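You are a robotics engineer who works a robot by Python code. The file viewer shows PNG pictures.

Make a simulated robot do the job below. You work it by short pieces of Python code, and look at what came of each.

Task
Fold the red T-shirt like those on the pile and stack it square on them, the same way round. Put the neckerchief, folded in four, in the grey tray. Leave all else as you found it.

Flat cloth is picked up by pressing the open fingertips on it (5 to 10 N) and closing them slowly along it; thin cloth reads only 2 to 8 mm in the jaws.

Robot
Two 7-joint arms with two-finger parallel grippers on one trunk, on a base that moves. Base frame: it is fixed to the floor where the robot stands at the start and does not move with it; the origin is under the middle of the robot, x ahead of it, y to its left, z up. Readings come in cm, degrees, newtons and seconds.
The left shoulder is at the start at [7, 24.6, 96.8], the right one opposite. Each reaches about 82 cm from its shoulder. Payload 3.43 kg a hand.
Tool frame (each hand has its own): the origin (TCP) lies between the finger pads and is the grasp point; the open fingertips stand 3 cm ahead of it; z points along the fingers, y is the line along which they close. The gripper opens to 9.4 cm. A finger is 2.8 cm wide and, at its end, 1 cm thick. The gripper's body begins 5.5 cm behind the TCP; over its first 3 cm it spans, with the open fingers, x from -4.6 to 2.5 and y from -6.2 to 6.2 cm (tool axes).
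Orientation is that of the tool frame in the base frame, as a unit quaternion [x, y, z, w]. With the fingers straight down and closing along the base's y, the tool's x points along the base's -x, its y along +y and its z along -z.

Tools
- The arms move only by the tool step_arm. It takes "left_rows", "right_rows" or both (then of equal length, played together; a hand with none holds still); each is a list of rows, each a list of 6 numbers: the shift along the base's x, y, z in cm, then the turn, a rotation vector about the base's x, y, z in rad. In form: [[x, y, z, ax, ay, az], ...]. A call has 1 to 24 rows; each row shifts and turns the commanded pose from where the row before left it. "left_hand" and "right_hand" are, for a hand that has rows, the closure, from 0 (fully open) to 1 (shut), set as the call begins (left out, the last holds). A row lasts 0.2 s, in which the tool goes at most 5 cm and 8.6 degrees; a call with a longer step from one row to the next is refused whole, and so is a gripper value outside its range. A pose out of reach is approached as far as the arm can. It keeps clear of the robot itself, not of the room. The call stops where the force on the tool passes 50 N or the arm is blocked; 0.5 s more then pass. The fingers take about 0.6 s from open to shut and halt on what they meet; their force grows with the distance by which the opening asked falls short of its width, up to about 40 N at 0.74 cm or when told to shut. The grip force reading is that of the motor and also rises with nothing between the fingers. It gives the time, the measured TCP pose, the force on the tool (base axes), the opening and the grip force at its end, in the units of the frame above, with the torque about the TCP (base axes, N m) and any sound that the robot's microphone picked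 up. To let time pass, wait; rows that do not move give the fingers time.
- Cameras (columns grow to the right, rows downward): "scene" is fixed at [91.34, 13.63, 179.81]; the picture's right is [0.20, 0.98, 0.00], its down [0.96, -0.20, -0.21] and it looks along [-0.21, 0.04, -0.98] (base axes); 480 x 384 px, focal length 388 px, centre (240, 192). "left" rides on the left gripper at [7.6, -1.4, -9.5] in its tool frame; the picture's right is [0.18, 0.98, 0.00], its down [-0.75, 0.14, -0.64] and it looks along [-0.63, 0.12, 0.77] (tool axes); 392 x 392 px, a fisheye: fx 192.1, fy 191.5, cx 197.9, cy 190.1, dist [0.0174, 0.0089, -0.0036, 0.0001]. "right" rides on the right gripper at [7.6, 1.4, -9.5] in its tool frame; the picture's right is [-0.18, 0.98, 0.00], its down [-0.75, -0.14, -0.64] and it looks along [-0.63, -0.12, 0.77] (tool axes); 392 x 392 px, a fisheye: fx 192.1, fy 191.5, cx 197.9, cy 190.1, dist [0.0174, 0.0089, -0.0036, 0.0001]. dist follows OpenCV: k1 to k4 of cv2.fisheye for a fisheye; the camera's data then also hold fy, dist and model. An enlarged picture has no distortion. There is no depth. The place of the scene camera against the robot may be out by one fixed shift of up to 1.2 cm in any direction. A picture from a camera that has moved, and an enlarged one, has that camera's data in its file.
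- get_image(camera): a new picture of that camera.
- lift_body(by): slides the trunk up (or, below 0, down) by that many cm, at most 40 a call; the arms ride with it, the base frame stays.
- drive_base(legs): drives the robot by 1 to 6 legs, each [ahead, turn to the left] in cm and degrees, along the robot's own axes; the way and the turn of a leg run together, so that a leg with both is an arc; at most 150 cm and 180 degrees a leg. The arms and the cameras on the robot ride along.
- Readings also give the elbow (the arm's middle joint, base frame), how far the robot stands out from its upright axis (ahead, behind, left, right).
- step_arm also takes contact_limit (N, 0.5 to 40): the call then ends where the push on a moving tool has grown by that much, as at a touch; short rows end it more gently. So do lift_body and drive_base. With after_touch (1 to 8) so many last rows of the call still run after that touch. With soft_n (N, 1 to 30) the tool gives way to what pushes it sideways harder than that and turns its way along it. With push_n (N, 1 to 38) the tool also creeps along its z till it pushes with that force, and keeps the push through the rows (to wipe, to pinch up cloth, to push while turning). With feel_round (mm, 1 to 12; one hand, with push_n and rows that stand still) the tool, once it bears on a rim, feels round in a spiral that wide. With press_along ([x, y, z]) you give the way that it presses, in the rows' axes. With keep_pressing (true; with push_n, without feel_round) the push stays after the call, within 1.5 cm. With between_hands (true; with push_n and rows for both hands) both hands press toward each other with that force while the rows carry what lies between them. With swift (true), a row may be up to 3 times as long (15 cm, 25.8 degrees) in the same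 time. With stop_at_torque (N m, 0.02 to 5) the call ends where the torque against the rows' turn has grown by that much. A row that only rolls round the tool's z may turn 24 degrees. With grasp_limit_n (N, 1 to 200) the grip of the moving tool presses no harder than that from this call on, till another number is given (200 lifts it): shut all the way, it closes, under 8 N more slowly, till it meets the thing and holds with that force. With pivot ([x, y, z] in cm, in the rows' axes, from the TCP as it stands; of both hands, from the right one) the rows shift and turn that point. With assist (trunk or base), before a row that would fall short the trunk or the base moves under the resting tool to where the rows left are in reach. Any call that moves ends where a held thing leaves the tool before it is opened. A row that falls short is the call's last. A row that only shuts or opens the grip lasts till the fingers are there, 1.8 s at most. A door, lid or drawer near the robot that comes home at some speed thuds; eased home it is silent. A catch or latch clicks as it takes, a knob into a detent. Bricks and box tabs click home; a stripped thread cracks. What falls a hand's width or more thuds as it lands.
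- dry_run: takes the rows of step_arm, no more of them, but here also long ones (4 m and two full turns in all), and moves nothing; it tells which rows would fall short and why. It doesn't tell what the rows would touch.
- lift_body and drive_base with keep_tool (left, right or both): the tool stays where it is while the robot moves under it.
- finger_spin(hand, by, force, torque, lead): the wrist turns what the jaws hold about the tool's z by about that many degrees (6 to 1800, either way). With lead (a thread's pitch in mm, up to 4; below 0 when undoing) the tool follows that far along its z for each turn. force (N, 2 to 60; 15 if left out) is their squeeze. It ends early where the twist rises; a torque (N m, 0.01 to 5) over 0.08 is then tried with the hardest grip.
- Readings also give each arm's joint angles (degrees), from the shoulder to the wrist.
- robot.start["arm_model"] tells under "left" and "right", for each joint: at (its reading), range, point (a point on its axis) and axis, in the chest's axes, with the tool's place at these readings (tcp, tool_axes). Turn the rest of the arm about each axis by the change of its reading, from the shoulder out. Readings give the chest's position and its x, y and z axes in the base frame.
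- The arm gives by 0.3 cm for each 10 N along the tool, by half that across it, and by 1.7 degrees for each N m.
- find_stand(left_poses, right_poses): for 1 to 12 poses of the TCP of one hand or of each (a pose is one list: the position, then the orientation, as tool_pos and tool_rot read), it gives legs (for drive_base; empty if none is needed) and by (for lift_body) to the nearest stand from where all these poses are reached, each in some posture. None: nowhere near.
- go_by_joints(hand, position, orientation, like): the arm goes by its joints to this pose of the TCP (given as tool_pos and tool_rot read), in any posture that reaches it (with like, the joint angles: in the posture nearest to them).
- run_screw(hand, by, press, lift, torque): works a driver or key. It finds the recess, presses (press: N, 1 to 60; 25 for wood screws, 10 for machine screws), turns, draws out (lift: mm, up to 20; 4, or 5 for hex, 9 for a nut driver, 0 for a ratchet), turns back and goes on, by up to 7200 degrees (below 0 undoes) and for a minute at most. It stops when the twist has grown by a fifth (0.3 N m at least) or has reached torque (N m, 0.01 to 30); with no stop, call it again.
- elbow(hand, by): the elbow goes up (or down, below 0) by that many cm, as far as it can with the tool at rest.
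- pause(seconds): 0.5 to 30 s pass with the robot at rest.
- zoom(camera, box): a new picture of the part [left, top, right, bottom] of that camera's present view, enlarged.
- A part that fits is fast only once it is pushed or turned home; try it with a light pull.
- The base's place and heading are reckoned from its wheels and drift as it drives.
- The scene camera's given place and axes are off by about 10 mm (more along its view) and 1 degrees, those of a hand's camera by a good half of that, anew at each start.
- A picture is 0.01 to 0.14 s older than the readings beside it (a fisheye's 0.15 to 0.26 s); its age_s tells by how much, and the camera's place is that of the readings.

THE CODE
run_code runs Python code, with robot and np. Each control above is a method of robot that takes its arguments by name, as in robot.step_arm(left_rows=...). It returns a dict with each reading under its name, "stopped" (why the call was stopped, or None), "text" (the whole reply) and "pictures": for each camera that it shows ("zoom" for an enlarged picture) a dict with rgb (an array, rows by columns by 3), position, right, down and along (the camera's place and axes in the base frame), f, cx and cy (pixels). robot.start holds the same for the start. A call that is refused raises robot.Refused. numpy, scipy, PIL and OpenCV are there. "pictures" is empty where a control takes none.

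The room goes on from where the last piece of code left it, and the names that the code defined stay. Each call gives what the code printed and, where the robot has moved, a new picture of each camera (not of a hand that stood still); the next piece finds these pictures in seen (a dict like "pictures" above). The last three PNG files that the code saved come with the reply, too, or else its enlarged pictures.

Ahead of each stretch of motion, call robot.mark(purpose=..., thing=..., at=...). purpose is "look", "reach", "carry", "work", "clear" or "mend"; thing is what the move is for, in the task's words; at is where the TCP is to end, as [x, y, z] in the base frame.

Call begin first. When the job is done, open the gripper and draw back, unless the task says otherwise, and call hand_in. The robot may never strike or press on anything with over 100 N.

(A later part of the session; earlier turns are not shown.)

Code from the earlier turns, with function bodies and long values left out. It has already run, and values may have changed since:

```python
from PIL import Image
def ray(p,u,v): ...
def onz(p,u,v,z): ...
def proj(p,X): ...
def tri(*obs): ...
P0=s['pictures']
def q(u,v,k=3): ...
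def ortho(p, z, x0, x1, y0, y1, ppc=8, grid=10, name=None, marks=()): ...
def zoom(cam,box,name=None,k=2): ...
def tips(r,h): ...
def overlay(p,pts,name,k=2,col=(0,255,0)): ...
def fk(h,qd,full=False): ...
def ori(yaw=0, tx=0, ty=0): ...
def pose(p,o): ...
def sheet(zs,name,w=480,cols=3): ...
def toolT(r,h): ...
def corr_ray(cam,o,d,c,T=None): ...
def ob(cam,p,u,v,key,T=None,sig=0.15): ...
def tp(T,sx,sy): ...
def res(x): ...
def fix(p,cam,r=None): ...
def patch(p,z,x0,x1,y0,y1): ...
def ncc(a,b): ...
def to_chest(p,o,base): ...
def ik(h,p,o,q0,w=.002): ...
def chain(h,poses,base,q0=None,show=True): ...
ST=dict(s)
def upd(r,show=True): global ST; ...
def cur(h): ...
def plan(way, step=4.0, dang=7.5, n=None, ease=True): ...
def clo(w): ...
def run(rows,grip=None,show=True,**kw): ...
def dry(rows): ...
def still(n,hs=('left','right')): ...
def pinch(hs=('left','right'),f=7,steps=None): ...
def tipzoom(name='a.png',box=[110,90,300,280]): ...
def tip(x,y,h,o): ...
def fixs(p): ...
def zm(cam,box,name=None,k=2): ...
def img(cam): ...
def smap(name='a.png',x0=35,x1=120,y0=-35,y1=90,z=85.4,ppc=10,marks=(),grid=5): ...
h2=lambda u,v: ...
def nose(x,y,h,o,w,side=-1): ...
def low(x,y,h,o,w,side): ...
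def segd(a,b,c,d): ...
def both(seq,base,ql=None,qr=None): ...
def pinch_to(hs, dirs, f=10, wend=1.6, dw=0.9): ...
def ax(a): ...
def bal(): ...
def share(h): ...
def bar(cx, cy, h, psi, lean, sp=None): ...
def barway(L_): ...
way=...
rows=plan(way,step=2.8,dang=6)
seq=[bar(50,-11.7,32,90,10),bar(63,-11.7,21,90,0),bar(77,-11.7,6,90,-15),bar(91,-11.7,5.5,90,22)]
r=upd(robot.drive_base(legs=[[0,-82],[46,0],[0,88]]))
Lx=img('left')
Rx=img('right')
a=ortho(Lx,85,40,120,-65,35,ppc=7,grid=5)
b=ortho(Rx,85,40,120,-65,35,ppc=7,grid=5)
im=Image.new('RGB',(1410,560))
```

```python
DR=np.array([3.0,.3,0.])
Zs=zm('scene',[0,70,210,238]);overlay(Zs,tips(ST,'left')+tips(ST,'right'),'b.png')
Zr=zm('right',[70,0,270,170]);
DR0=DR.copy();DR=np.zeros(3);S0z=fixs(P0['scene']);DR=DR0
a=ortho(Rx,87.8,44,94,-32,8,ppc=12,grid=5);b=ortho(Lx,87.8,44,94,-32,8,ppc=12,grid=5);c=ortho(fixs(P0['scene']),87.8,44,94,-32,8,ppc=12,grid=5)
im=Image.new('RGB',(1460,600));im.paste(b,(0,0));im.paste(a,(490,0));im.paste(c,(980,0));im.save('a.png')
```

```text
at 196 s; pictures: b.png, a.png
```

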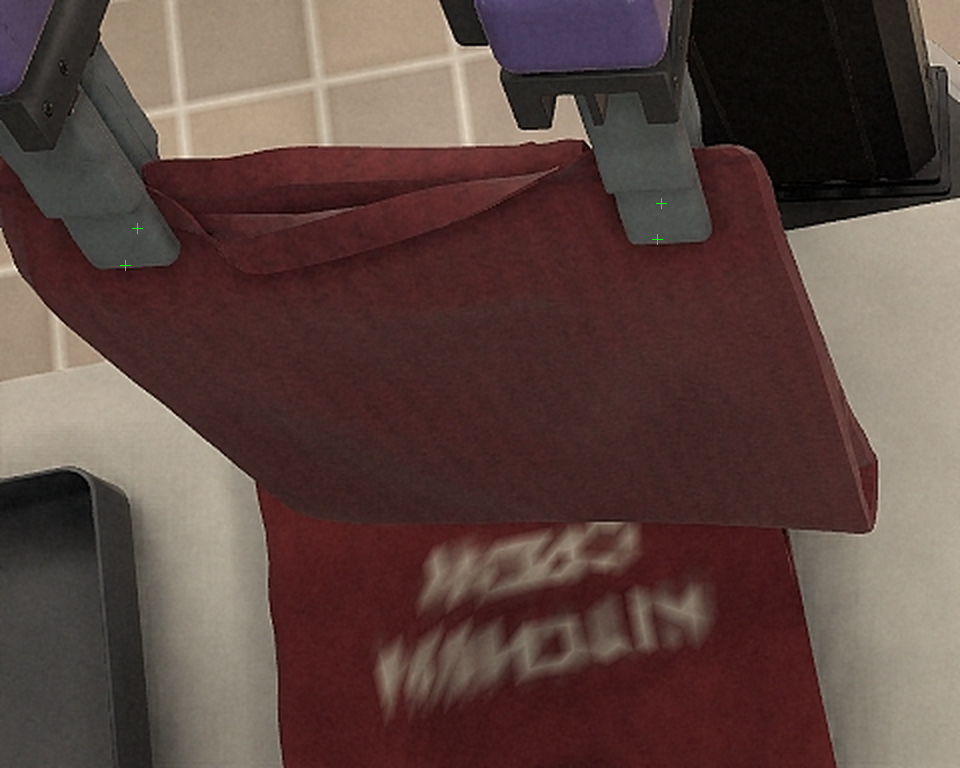

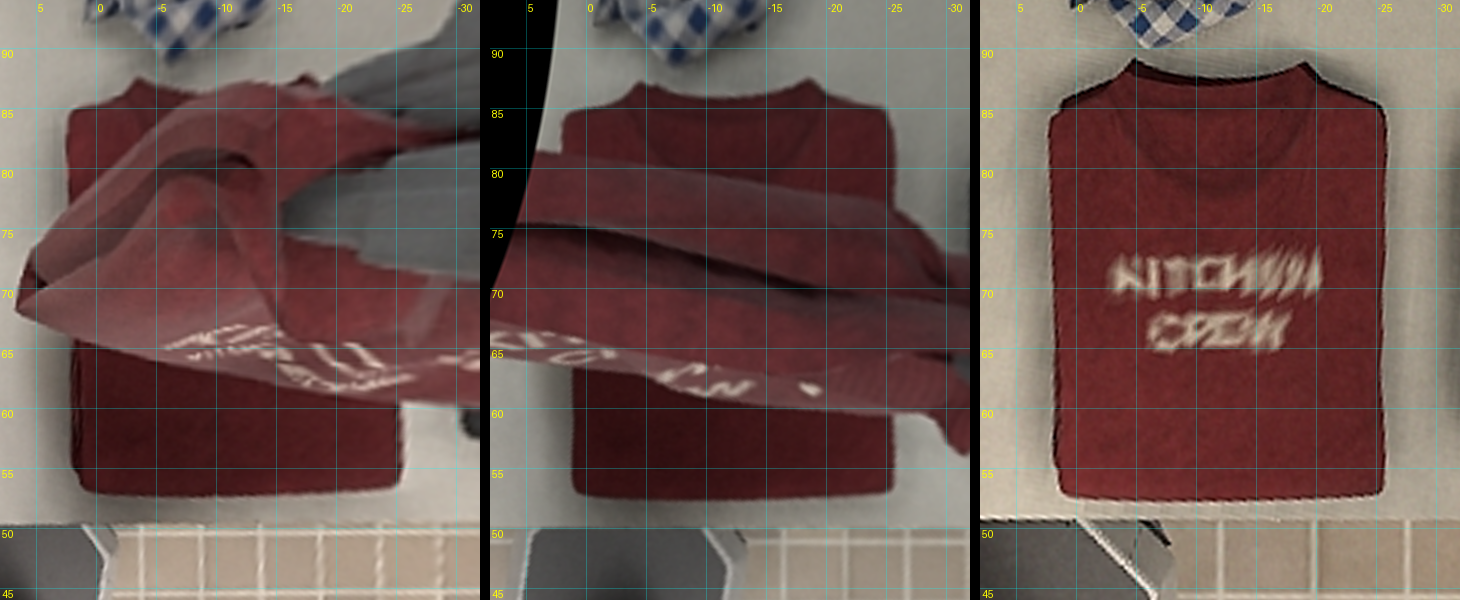

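```python
print(tri((Zs,*h2(876,462)),(Lx,164.5,69)),tri((Zs,*h2(870,530)),(Lx,182,71)),tips(ST,'left'))
yc=-11.5
way=barway([(57,-9,36,86,17),(51.5,yc,33.2,90,13),(51.3,yc,30.8,90,12),(54,yc,29.0,90,10),(60,yc,24.5,90,6)])
rows=plan(way,step=1.8,dang=6);d=dry(rows)
```

```text
(array([67.07369109,  7.50173601, 94.73192945]), [0.24, 0.24]) (array([70.4170634 ,  6.75943458, 94.56956624]), [0.07, 0.07]) [array([ 64.05841686,   3.79088466, 120.6350047 ]), array([ 65.67015983,   3.54366599, 121.24226703])]
18 rows: every row is in reach
at 196 s; pictures: scene
```

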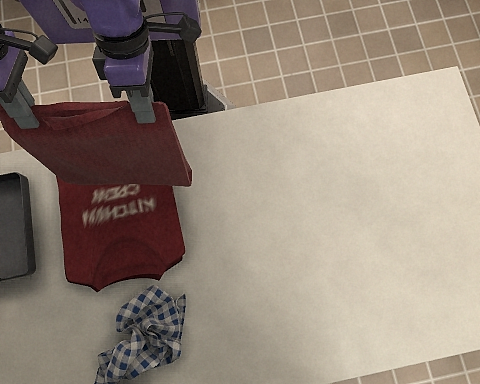

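```python
way=barway([(56,-9,35.5,86,12),(49.6,yc,30.8,90,4)])
rows=plan(way,step=1.6,dang=6);d=dry(rows)
if 'every row' in d['text']:
    robot.mark(purpose='carry',thing='red T-shirt',at=way['left'][-1][0].tolist())
    r=run(rows);Zs=zm('scene',[0,60,210,228],'a.png');Zl=zm('left',[90,10,290,210],'b.png')
```

```text
12 rows: every row is in reach
t 199.5 stopped None base [24.44, 0.82, -9.0] chest [24.48, 0.81, 118.79]
  left [49.37, -2.29, 118.77] z [ 0.07 -0.   -1.  ] y [1.   0.   0.07] F [0.1, -0.5, -0.8] w 0.74 gf 28.7 q [151.8, 23.8, 79.8, 123.8, -9.6, -92.3, 35.0] el [50.0, 30.8, 142.9]
  right [49.42, -20.8, 118.8] z [ 0.07  0.   -1.  ] y [ 1.   -0.    0.07] F [0.5, 0.6, 0.5] w 0.74 gf 31.6 q [150.1, 62.2, 73.9, 138.0, 94.1, 115.4, -63.3] el [32.3, -49.9, 132.3]
at 201 s; pictures: scene, right, left, a.png, b.png
```

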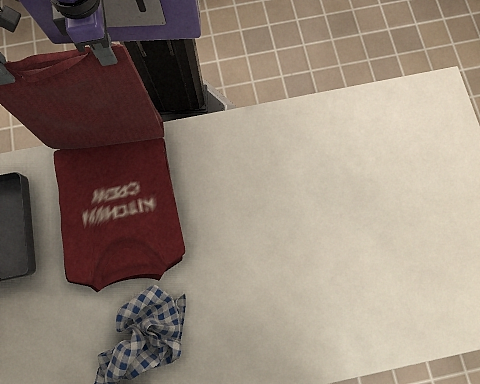

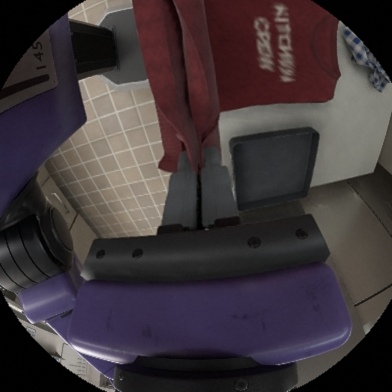

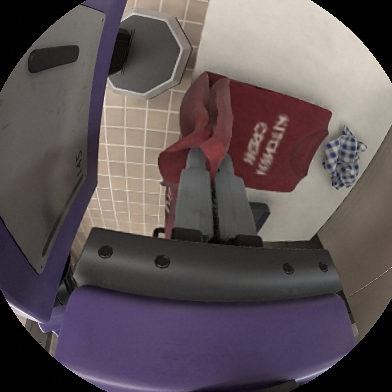

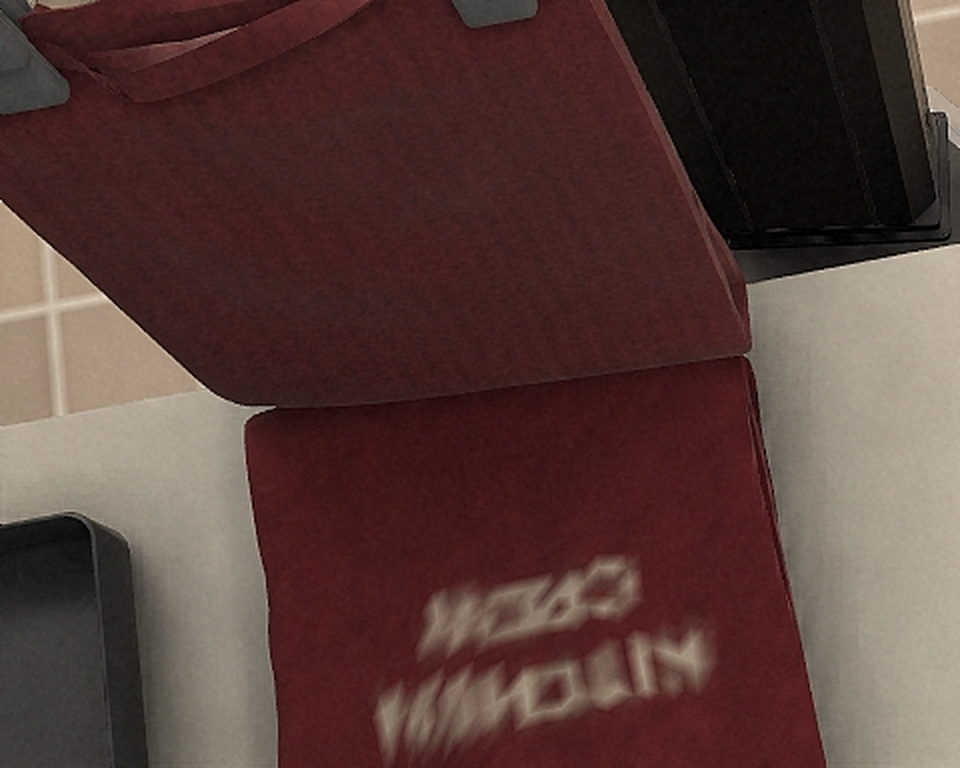

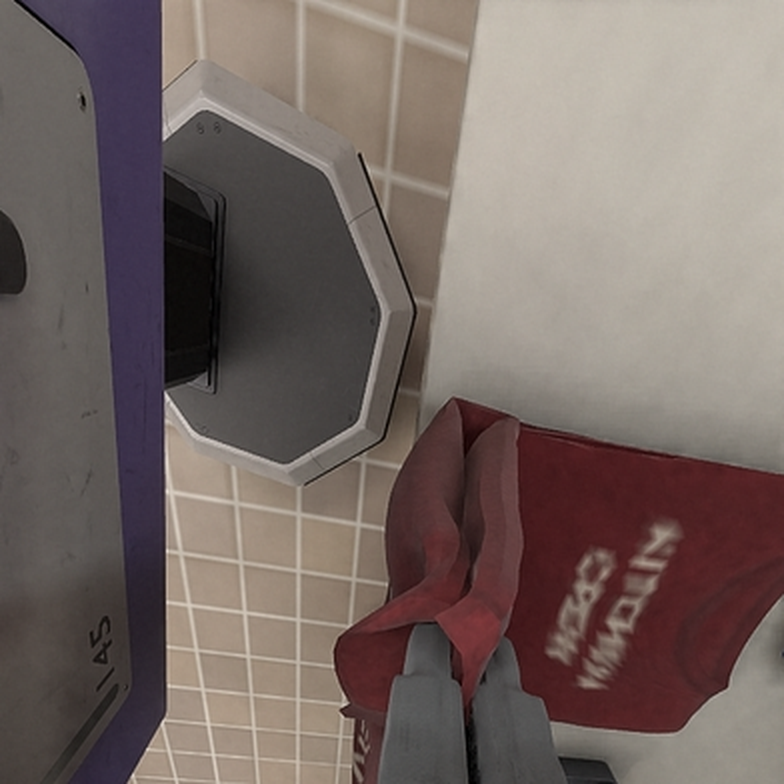

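```python
print(tri((Zs,*h2(747,285)),(Zl,*h2(455,398))),tri((Zs,*h2(750,350)),(Zl,*h2(518,418))))
way=barway([(50.3,yc,29.2,90,4),(53.5,yc,27.6,90,3),(59.5,yc,24.3,90,1),(66,yc,19,90,-3),(71.5,yc,13.3,90,-8)])
rows=plan(way,step=1.7,dang=6);d=dry(rows)
if 'every row' in d['text']:
    robot.mark(purpose='carry',thing='red T-shirt',at=bar(78,yc,6,90,-15)[0][0].tolist())
    r=run(rows);Zs=zm('scene',[0,100,240,292],'a.png');Zl=zm('left',[30,10,330,310],'b.png')
```

```text
(array([51.47383213,  2.49367014, 88.97725009]), [0.15, 0.15]) (array([55.80044834,  2.26233547, 90.35628983]), [0.12, 0.12])
20 rows: every row is in reach
t 205.1 stopped None base [24.43, 0.82, -9.0] chest [24.46, 0.8, 118.74]
  left [71.89, -2.22, 101.27] z [-0.14  0.   -0.99] y [ 0.99 -0.   -0.14] F [-0.3, -0.7, 0.0] w 0.7 gf 27.4 q [115.9, 20.0, 61.4, 93.2, -32.0, -87.8, 5.0] el [62.0, 27.4, 129.7]
  right [71.86, -20.77, 101.27] z [-0.14  0.   -0.99] y [ 0.99  0.01 -0.14] F [-0.4, -0.3, 0.1] w 0.74 gf 31.8 q [115.4, 31.9, 59.7, 93.7, 88.4, 94.9, -76.3] el [49.29, -41.3, 128.5]
at 207 s; pictures: scene, right, left, a.png, b.png
```

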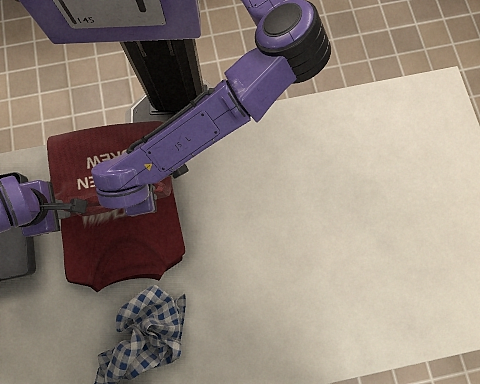

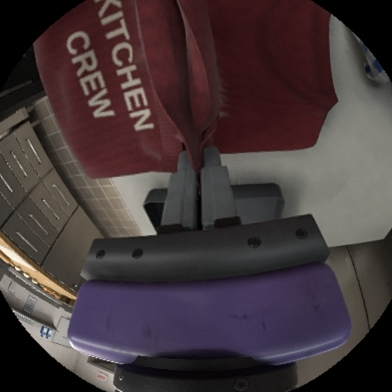

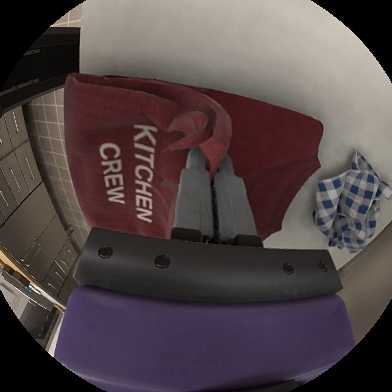

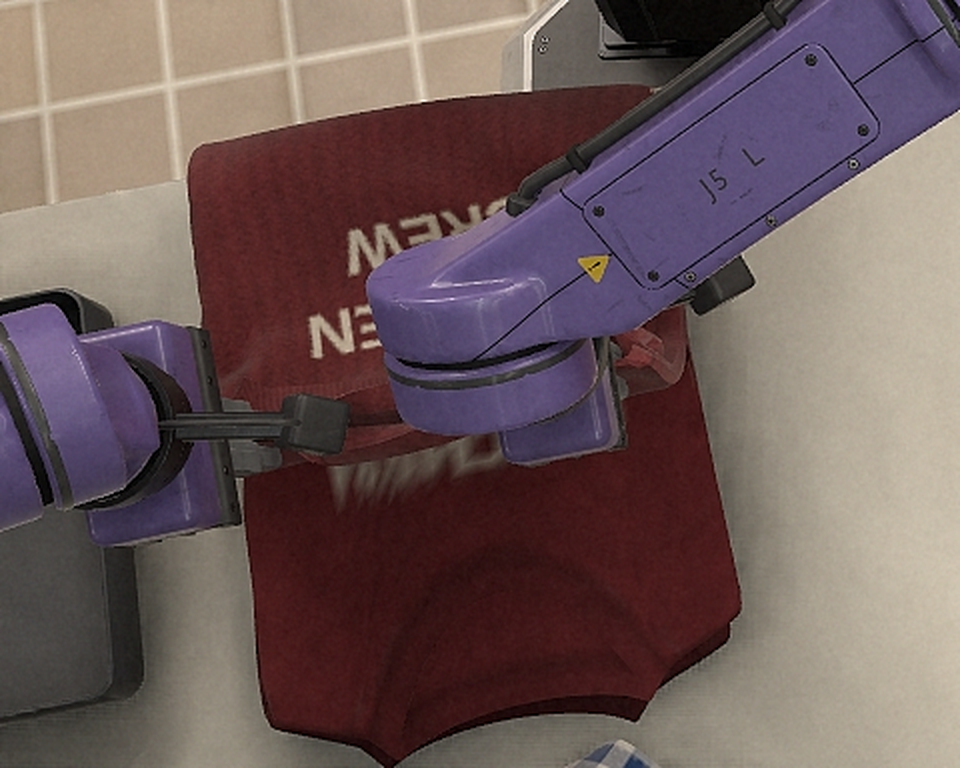

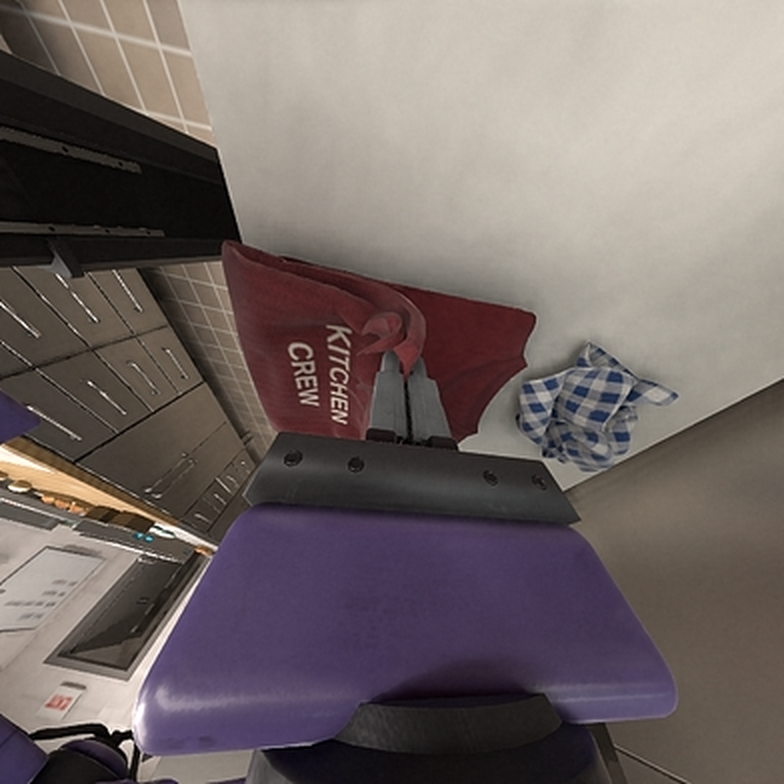

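```python
print(tri((Zs,*h2(648,87)),(Zl,*h2(225,242))),onz(Zs,*h2(192,150),89.3))
way=barway([(75.3,yc,9,90,-12),(77.4,yc,6.2,90,-15)])
rows=plan(way,step=1.5,dang=6);d=dry(rows)
if 'every row' in d['text']:
    r=run(rows);Zs=zm('scene',[0,100,240,292],'a.png');tipzoom('b.png',[30,10,330,310])
    a=ortho(Zs,89.3,44,94,-32,8,ppc=16,grid=5,name='c.png',marks=[(52.6,1.6),(52.9,-25.3),(85,2),(85,-25.5)])
```

```text
(array([51.22967278,  2.12252696, 88.96943949]), [0.2, 0.2]) [ 49.73528333 -25.84544244  89.3       ]
8 rows: every row is in reach
t 208.8 stopped None base [24.43, 0.82, -9.0] chest [24.42, 0.81, 118.73]
  left [78.12, -2.21, 94.13] z [-0.26  0.   -0.96] y [ 0.96 -0.   -0.26] F [-2.1, -0.3, 1.5] w 0.74 gf 27.9 q [101.1, 12.5, 60.7, 68.2, -27.5, -94.0, -7.3] el [64.0, 23.3, 122.9]
  right [78.14, -20.78, 94.09] z [-0.26 -0.   -0.97] y [ 0.97  0.   -0.26] F [-0.5, 0.0, 1.8] w 0.74 gf 30.6 q [101.8, 16.5, 57.1, 64.3, 91.4, 99.4, -91.4] el [54.5, -34.8, 123.0]
at 211 s; pictures: scene, right, left, a.png, b.png, c.png
```

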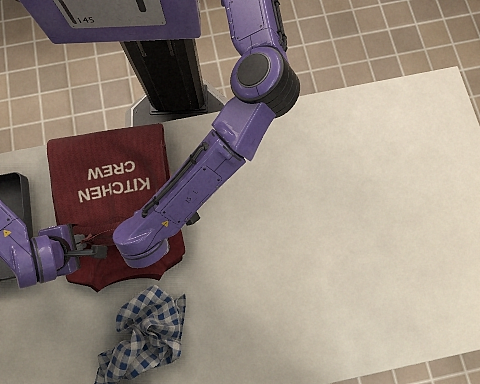

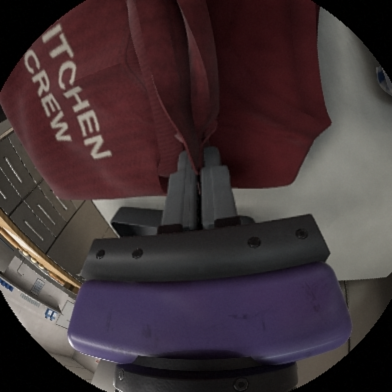

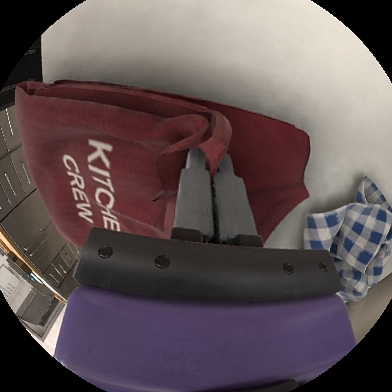

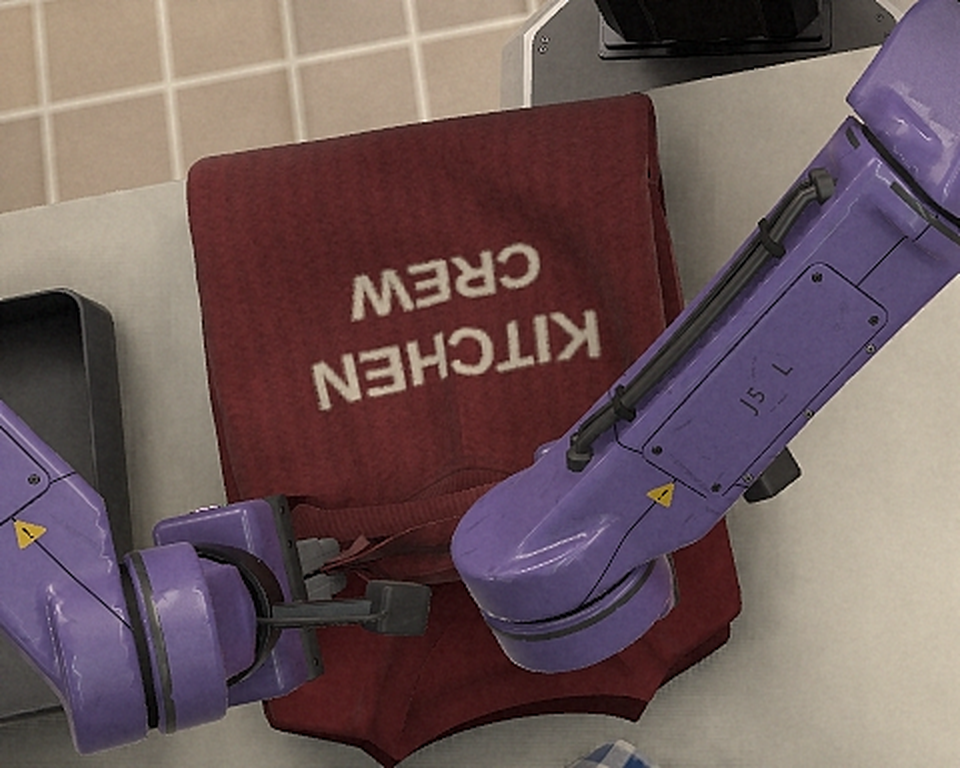

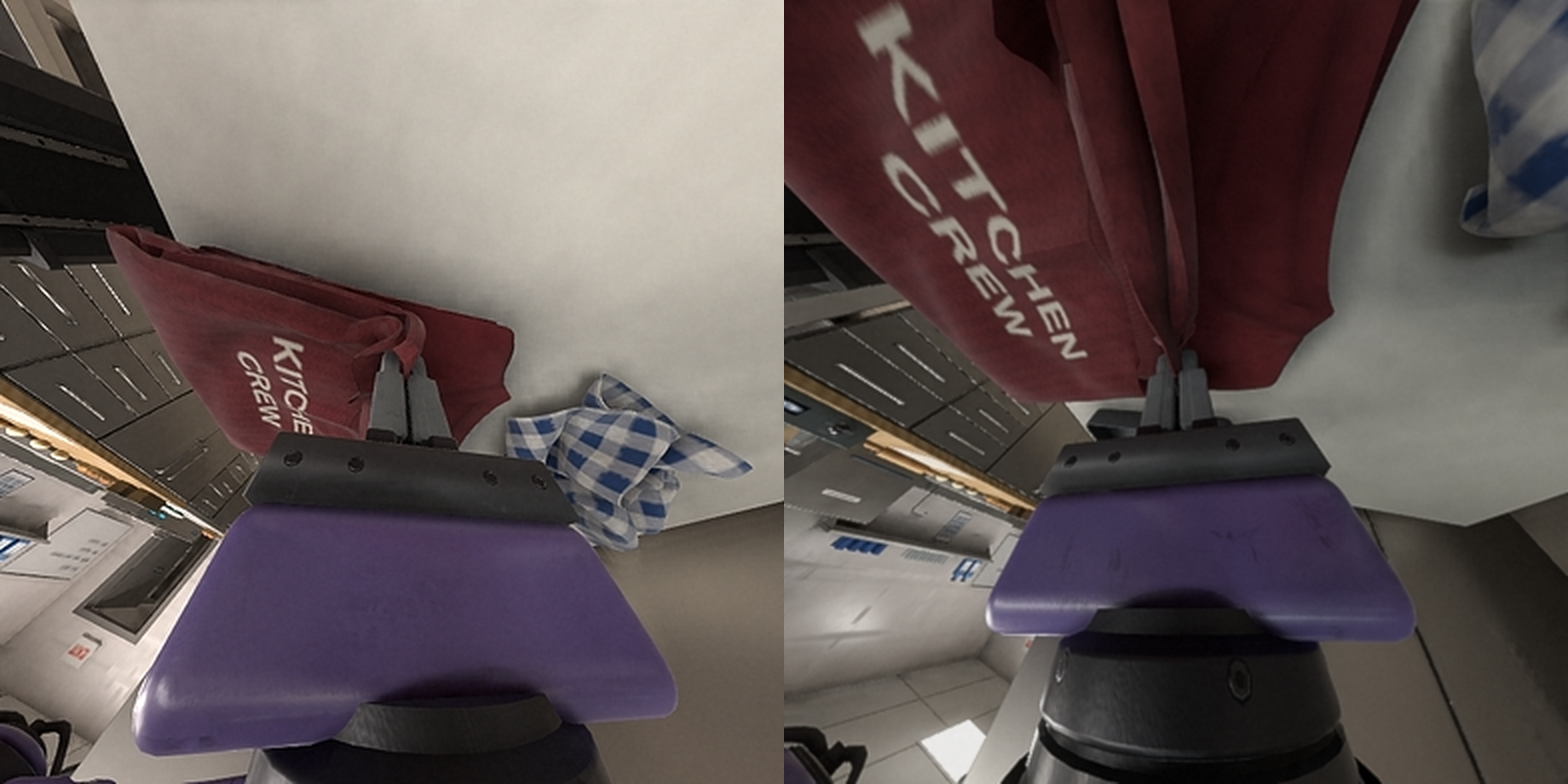

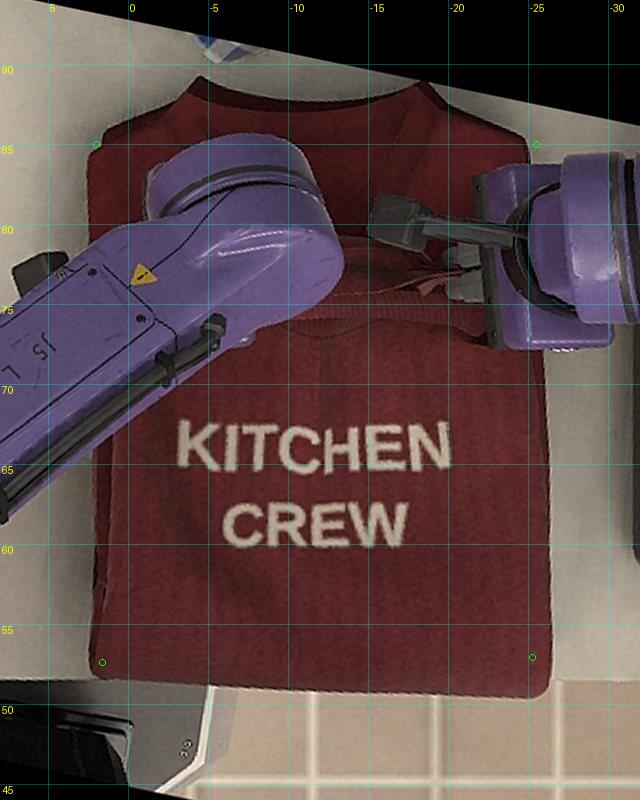

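```python
Zl=zm('left',[5,60,175,260]);Zr=zm('right',[0,10,180,210])
for z in np.arange(88.5,93.6,.5):
    print(z,round(ncc(patch(Zs,z,60,69,-11,-2),patch(Zl,z,60,69,-11,-2)),3),round(ncc(patch(Zs,z,60,69,-21,-12),patch(Zr,z,60,69,-21,-12)),3))
Image.fromarray(Zl['rgb']).resize((900,900),Image.LANCZOS).save('a.png')
zm('left',[130,90,260,230],'b.png');zm('right',[110,60,260,220],'c.png')
```

```text
88.5 0.134 -0.042
89.0 0.304 0.124
89.5 0.314 0.176
90.0 0.163 0.34
90.5 0.289 0.26
91.0 0.372 0.178
91.5 0.172 0.176
92.0 0.067 0.079
92.5 0.015 0.06
93.0 0.01 0.045
93.5 0.063 0.159
at 211 s; pictures: a.png, b.png, c.png
```

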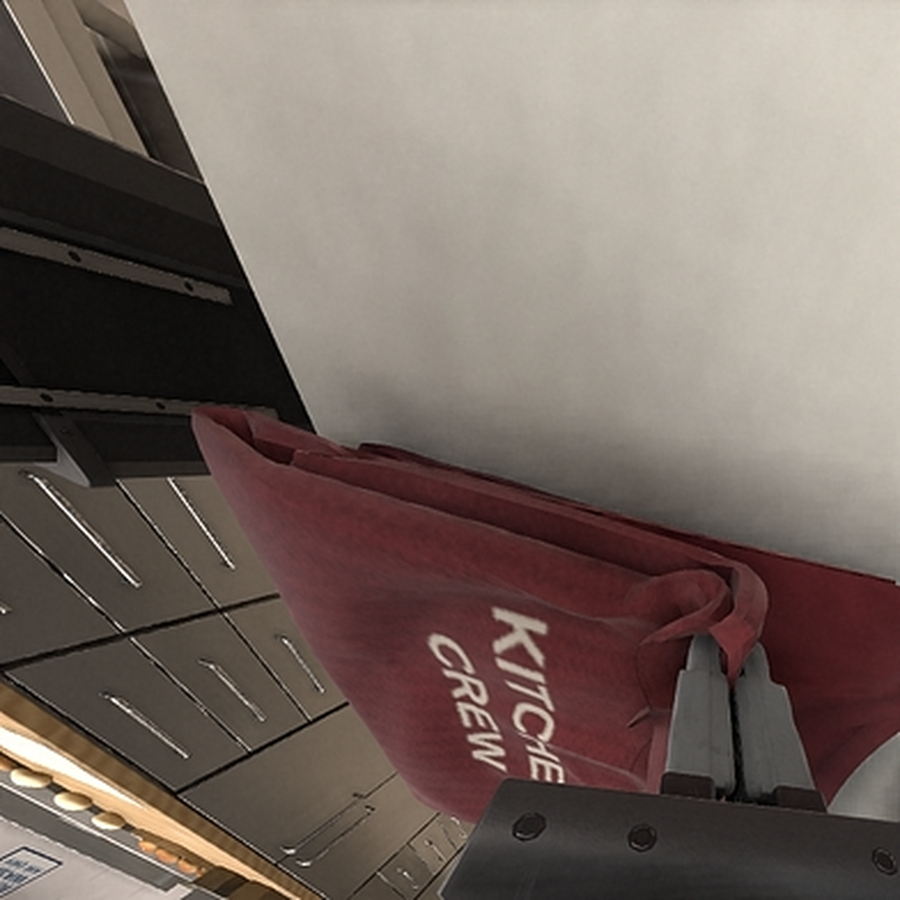

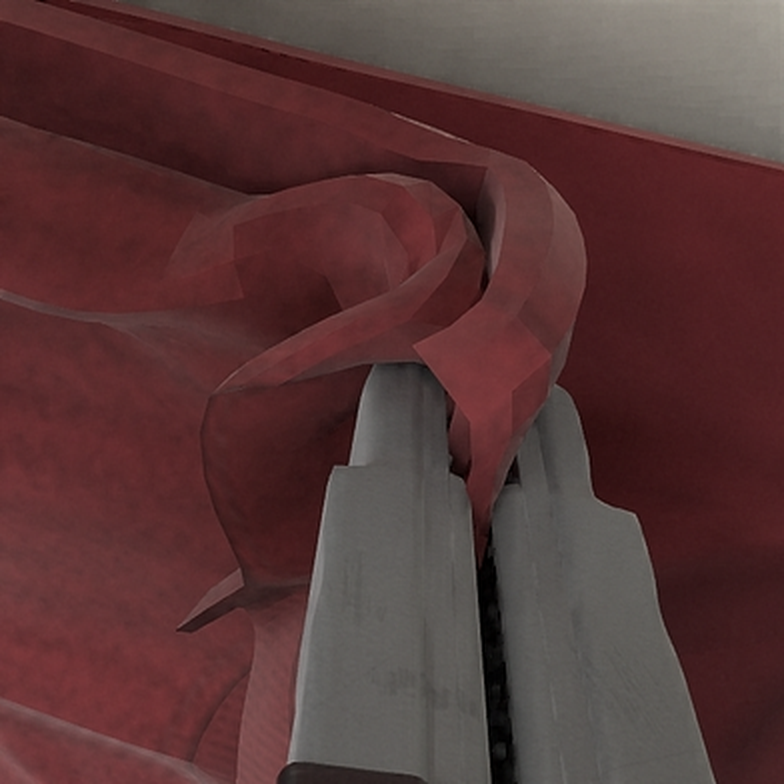

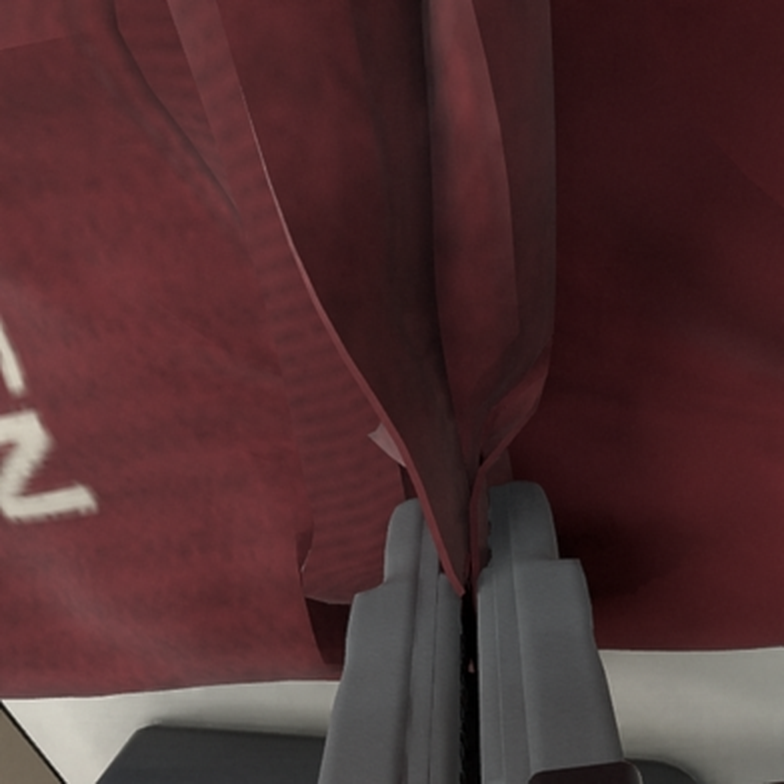

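```python
k=900/392
print('foldL',tri((Zs,*h2(645,95)),(Zl,*q(193,412,k))),'K',tri((Zs,*h2(599,357)),(Zl,*q(549,623,k))),'K2',tri((Zs,*h2(595,310)),(Zl,*q(494,606,k))))
for z in (85.5,86.5,87.5): print(onz(Zl,*q(360,443,k),z))
Rx=img('right');print('N',tri((Zs,*h2(319,410)),(Rx,111.5,156.5)))
overlay(Zl,[(52.6,1.6,87.5),(52.6,1.6,85.3),(49.7,2,85),(60,1.7,87.5),(70,1.9,87.5),(80,2.2,87.5)],'a.png')
```

```text
foldL (array([52.6405376 ,  2.05457549, 90.96051629]), [0.26, 0.26]) K (array([68.31960795, -3.18787609, 90.45653164]), [0.22, 0.22]) K2 (array([65.49755852, -2.99759847, 90.68626083]), [0.26, 0.26])
[53.73701778  1.11734979 85.5       ]
[55.12998497  1.34669708 86.5       ]
[56.52295217  1.57604437 87.5       ]
N (array([ 68.08866553, -19.70725516,  90.7422553 ]), [0.22, 0.22])
at 211 s; pictures: a.png
```

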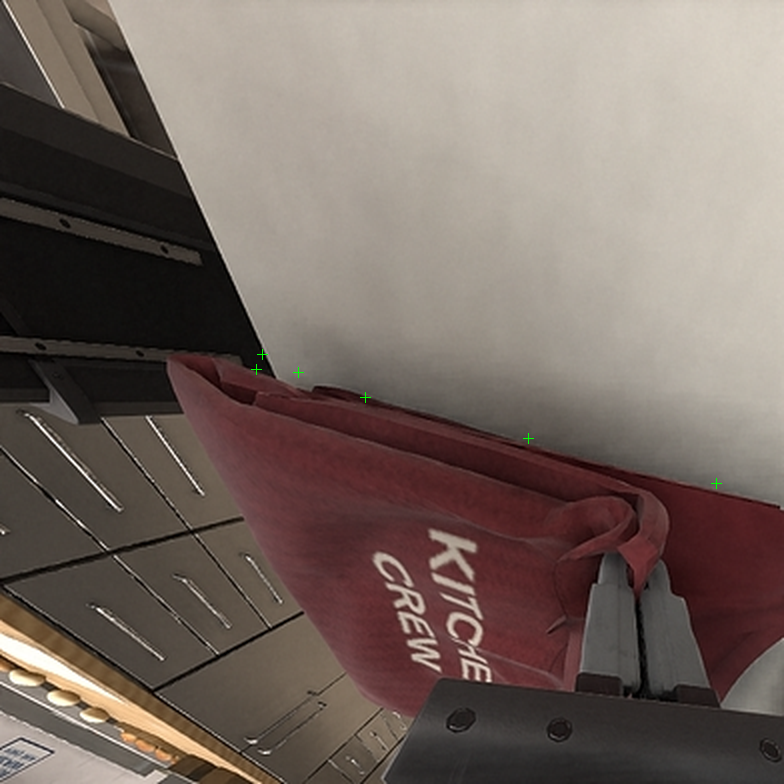

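```python
r=run({'left':np.tile([.1,0,0,0,0,0],(2,1)),'right':np.tile([.55,0,0,0,0,0],(2,1))},show=False)
robot.mark(purpose='work',thing='red T-shirt',at=[90,-2.6,93])
r=run(still(2),grip=dict(left=6.4,right=6.4),show=False)
yl,yr=-2.8,-20.6
way={'left':[low(73.2,yl,8.2,ori(-90,-5),6.4,-1),low(71.0,yl,8,ori(-90,7),6.4,-1),low(70.6,yl,6.6,ori(-90,14),6.4,-1)],
     'right':[low(74,yr,8.2,ori(-90,-5),6.4,-1),low(71.6,yr,8,ori(-90,7),6.4,-1),low(71.2,yr,6.6,ori(-90,14),6.4,-1)]}
rows=plan(way,step=2,dang=8);d=dry(rows)
r=run(rows);tipzoom('b.png',[90,70,310,290]);Zs=zm('scene',[20,160,210,312],'a.png')
```

```text
5 rows: every row is in reach
t 219.3 stopped None base [24.44, 0.82, -9.0] chest [24.48, 0.81, 118.73]
  left [73.94, -2.82, 95.54] z [ 0.25  0.   -0.97] y [0.97 0.   0.25] F [1.7, -0.1, -0.7] w 6.4 gf 0.0 q [117.7, 15.7, 53.0, 103.0, -65.0, -67.5, 18.3] el [61.8, 25.5, 130.4]
  right [74.54, -20.61, 95.56] z [ 0.25  0.   -0.97] y [ 0.97 -0.    0.25] F [0.3, -0.6, 0.6] w 6.36 gf 0.3 q [111.2, 36.9, 57.6, 105.2, 70.1, 69.6, -51.1] el [48.4, -43.5, 126.2]
at 220 s; pictures: scene, right, left, b.png, a.png
```

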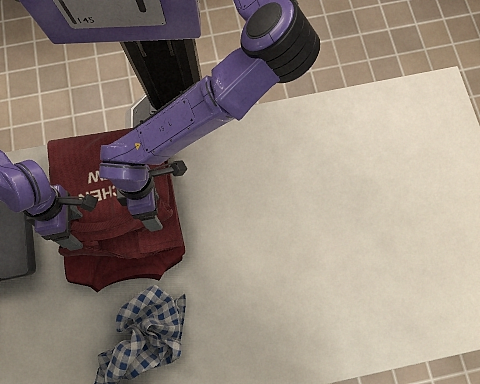

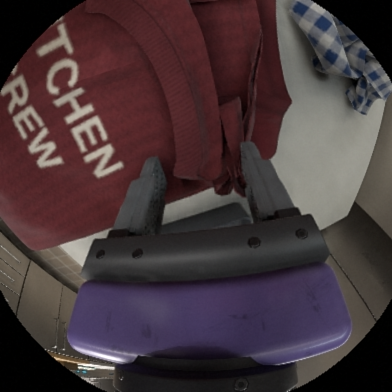

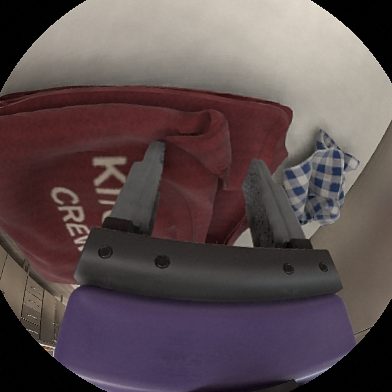

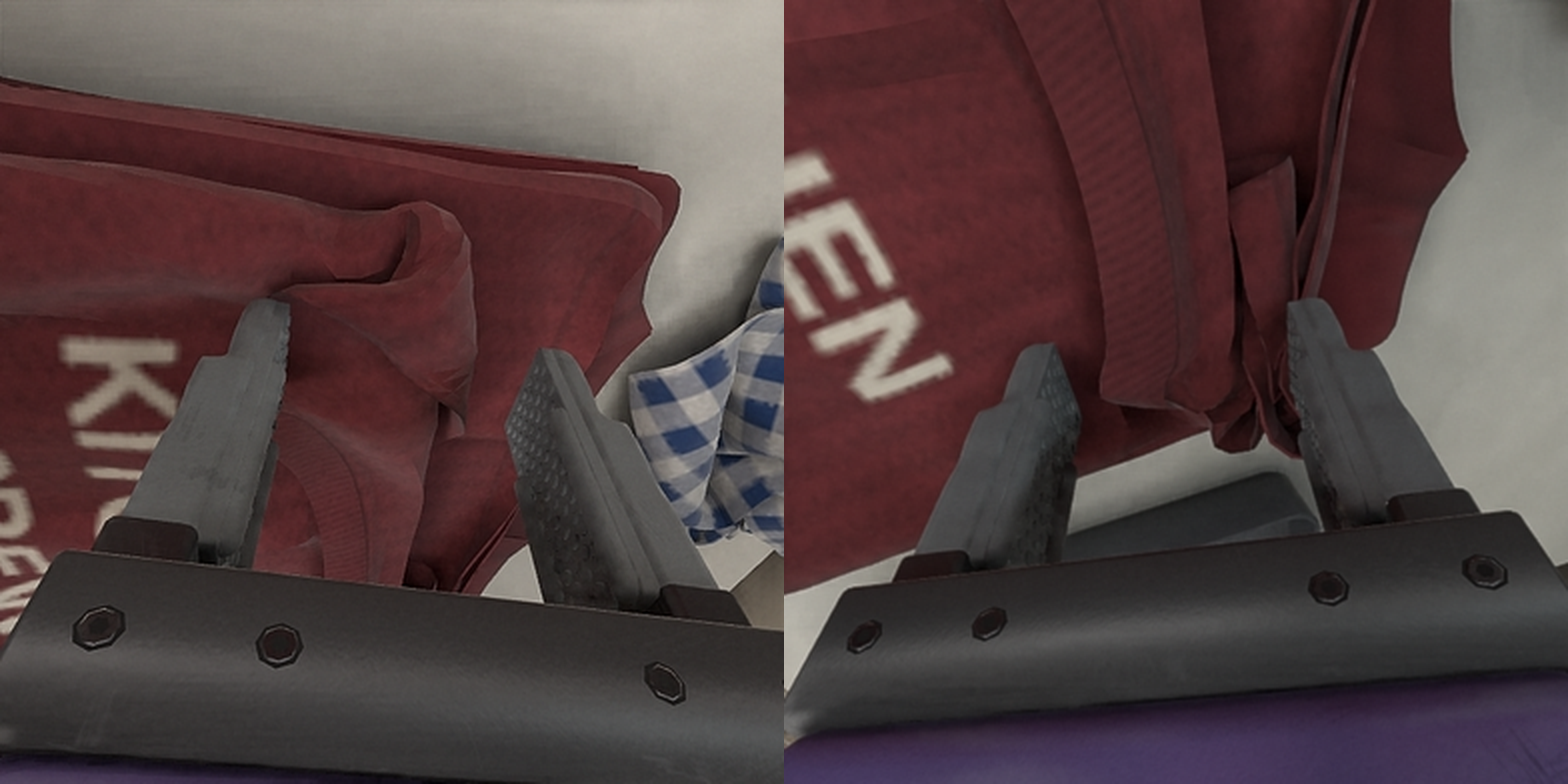

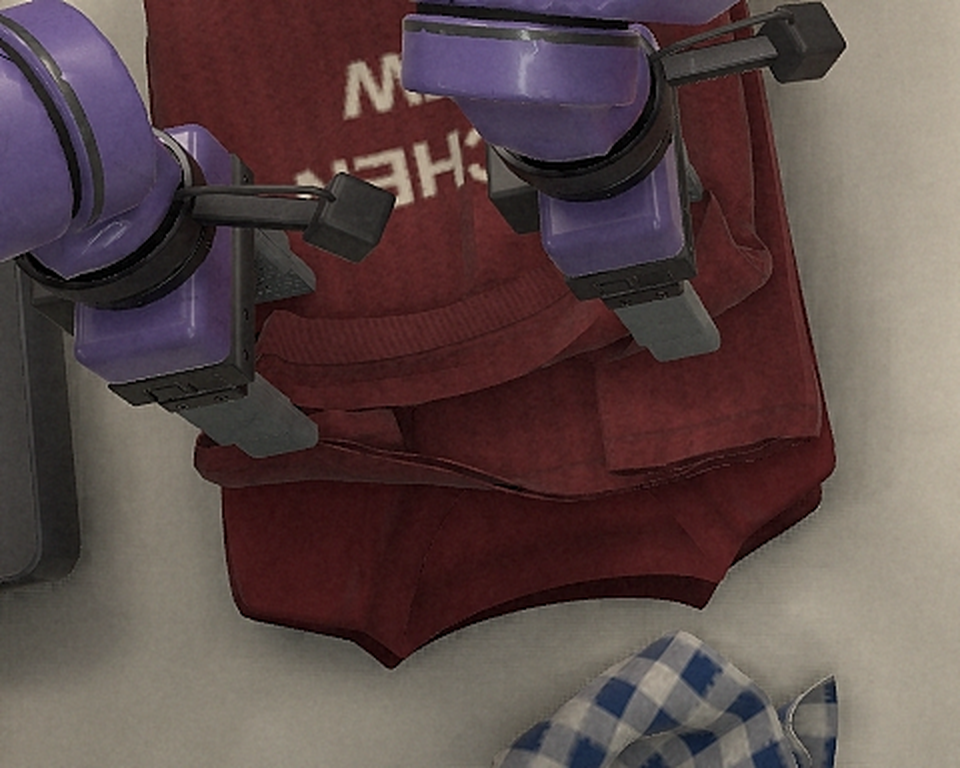

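```python
way={'left':[low(71.2,yl,5.8,ori(-90,15),6.4,-1),low(75,yl,5.65,ori(-90,17),6.4,-1),low(80,yl,5.2,ori(-90,20),6.4,-1)],
     'right':[low(71.6,yr,5.8,ori(-90,15),6.4,-1),low(75,yr,5.65,ori(-90,17),6.4,-1),low(80,yr,5.2,ori(-90,20),6.4,-1)]}
rows=plan(way,step=1.5,dang=8);d=dry(rows)
r=run(rows);tipzoom('b.png',[70,50,310,290]);Zs=zm('scene',[10,110,250,302],'a.png')
```

```text
8 rows: every row is in reach
t 222.0 stopped None base [24.43, 0.82, -9.0] chest [24.45, 0.82, 118.73]
  left [82.91, -2.81, 94.5] z [ 0.34 -0.   -0.94] y [0.94 0.   0.34] F [1.7, -0.5, -0.5] w 6.4 gf 0.2 q [111.1, 13.2, 52.3, 86.3, -68.5, -65.3, 7.7] el [63.0, 24.1, 127.4]
  right [82.94, -20.58, 94.44] z [ 0.34 -0.   -0.94] y [ 0.94 -0.    0.34] F [0.1, -0.4, 0.8] w 6.36 gf 0.1 q [104.6, 28.1, 59.7, 86.7, 71.3, 64.0, -56.0] el [51.7, -39.9, 124.0]
at 224 s; pictures: scene, right, left, b.png, a.png
```

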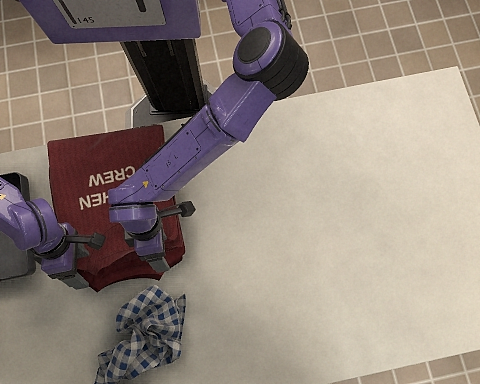

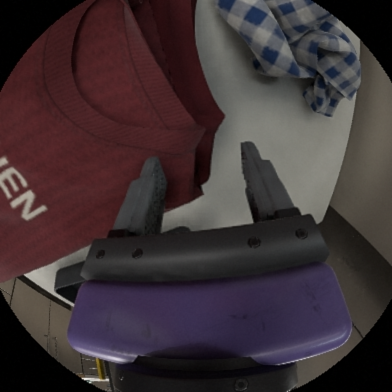

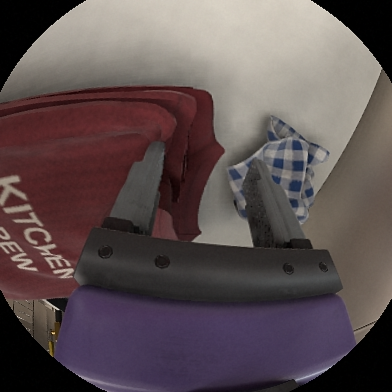

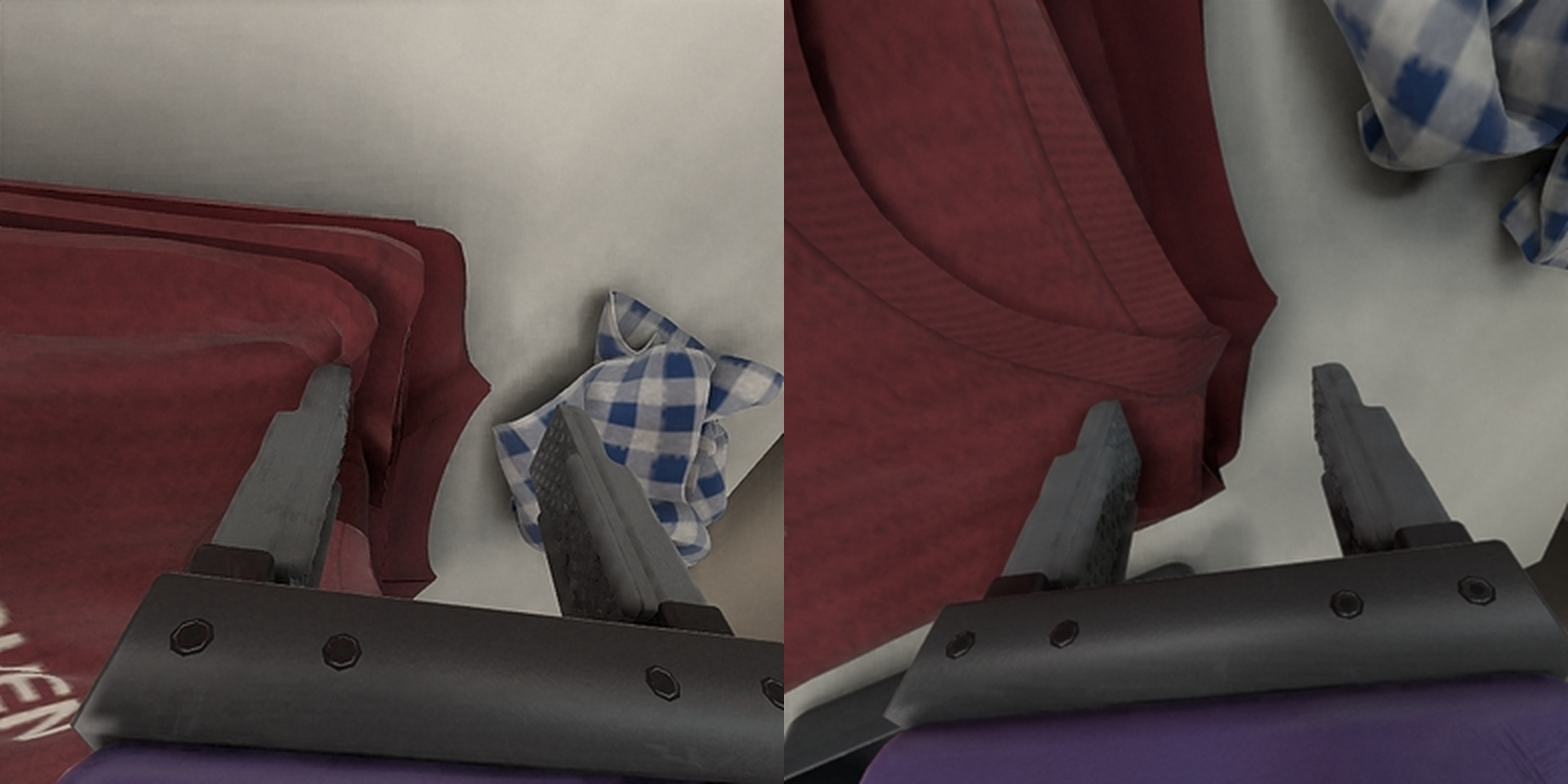

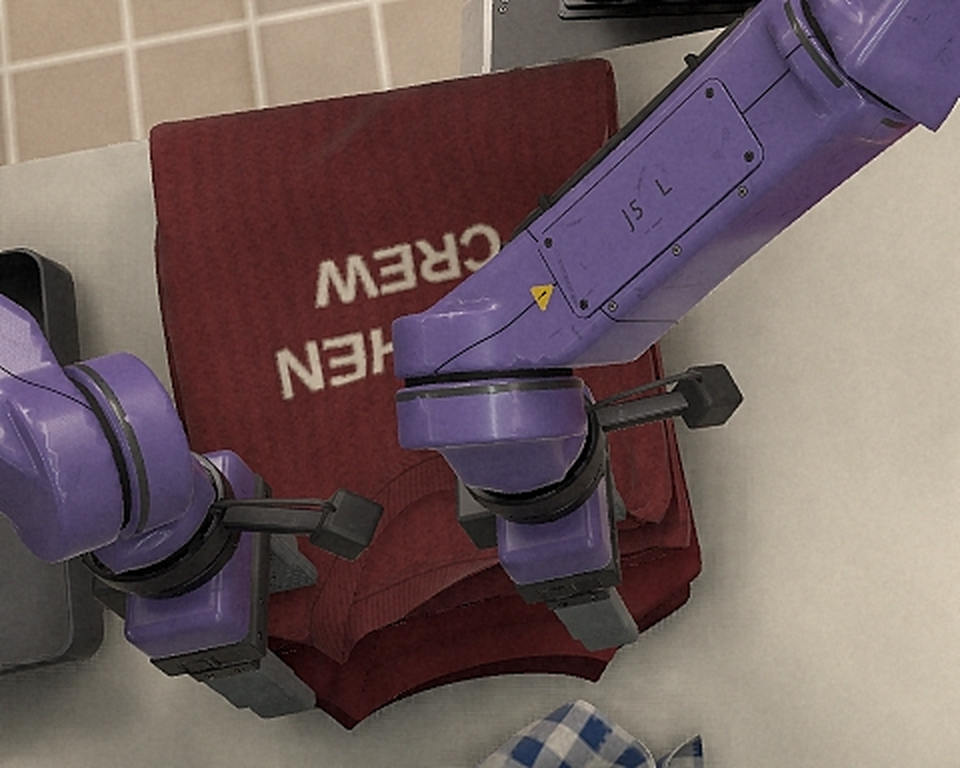

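```python
print('tipR',onz(Zs,*h2(345,660),90),'foldR',onz(Zs,*h2(155,126),90.3),'foldL',onz(Zs,*h2(607,60),90.3),'hemL',onz(Zs,*h2(688,545),88.8))
way={'left':[low(84.5,yl,5.0,ori(-90,22),6.4,-1)],'right':[low(82.2,yr,5.1,ori(-90,21),6.4,-1)]}
rows=plan(way,step=1.2,dang=8);d=dry(rows)
r=run(rows);tipzoom('b.png',[70,50,310,290]);Zs=zm('scene',[10,110,250,302],'a.png')
ortho(Zs,90,44,94,-32,8,ppc=16,grid=5,name='c.png',marks=[(52.6,1.6),(52.9,-25.3),(85,2),(85,-25.5),(88,-4.9),(88,-19)])
```

```text
tipR [ 85.26691949 -17.98601687  90.        ] foldR [ 51.28737025 -25.32471814  90.3       ] foldL [52.67524668  2.29974335 90.3       ] hemL [82.70630571  1.92663409 88.8       ]
5 rows: every row is in reach
t 226.6 stopped None base [24.43, 0.82, -9.0] chest [24.47, 0.82, 118.75]
  left [87.29, -2.81, 94.29] z [ 0.37 -0.   -0.93] y [0.93 0.   0.37] F [2.3, -0.6, -1.1] w 6.4 gf 0.1 q [107.0, 11.4, 53.4, 76.4, -69.5, -64.8, 2.0] el [63.5, 23.0, 125.5]
  right [85.04, -20.68, 94.38] z [ 0.36 -0.   -0.93] y [0.93 0.   0.36] F [-0.8, -0.4, 1.4] w 6.36 gf 0.2 q [103.0, 25.7, 60.3, 81.3, 72.3, 63.2, -58.7] el [52.5, -38.9, 123.5]
at 227 s; pictures: scene, right, left, b.png, a.png, c.png
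```

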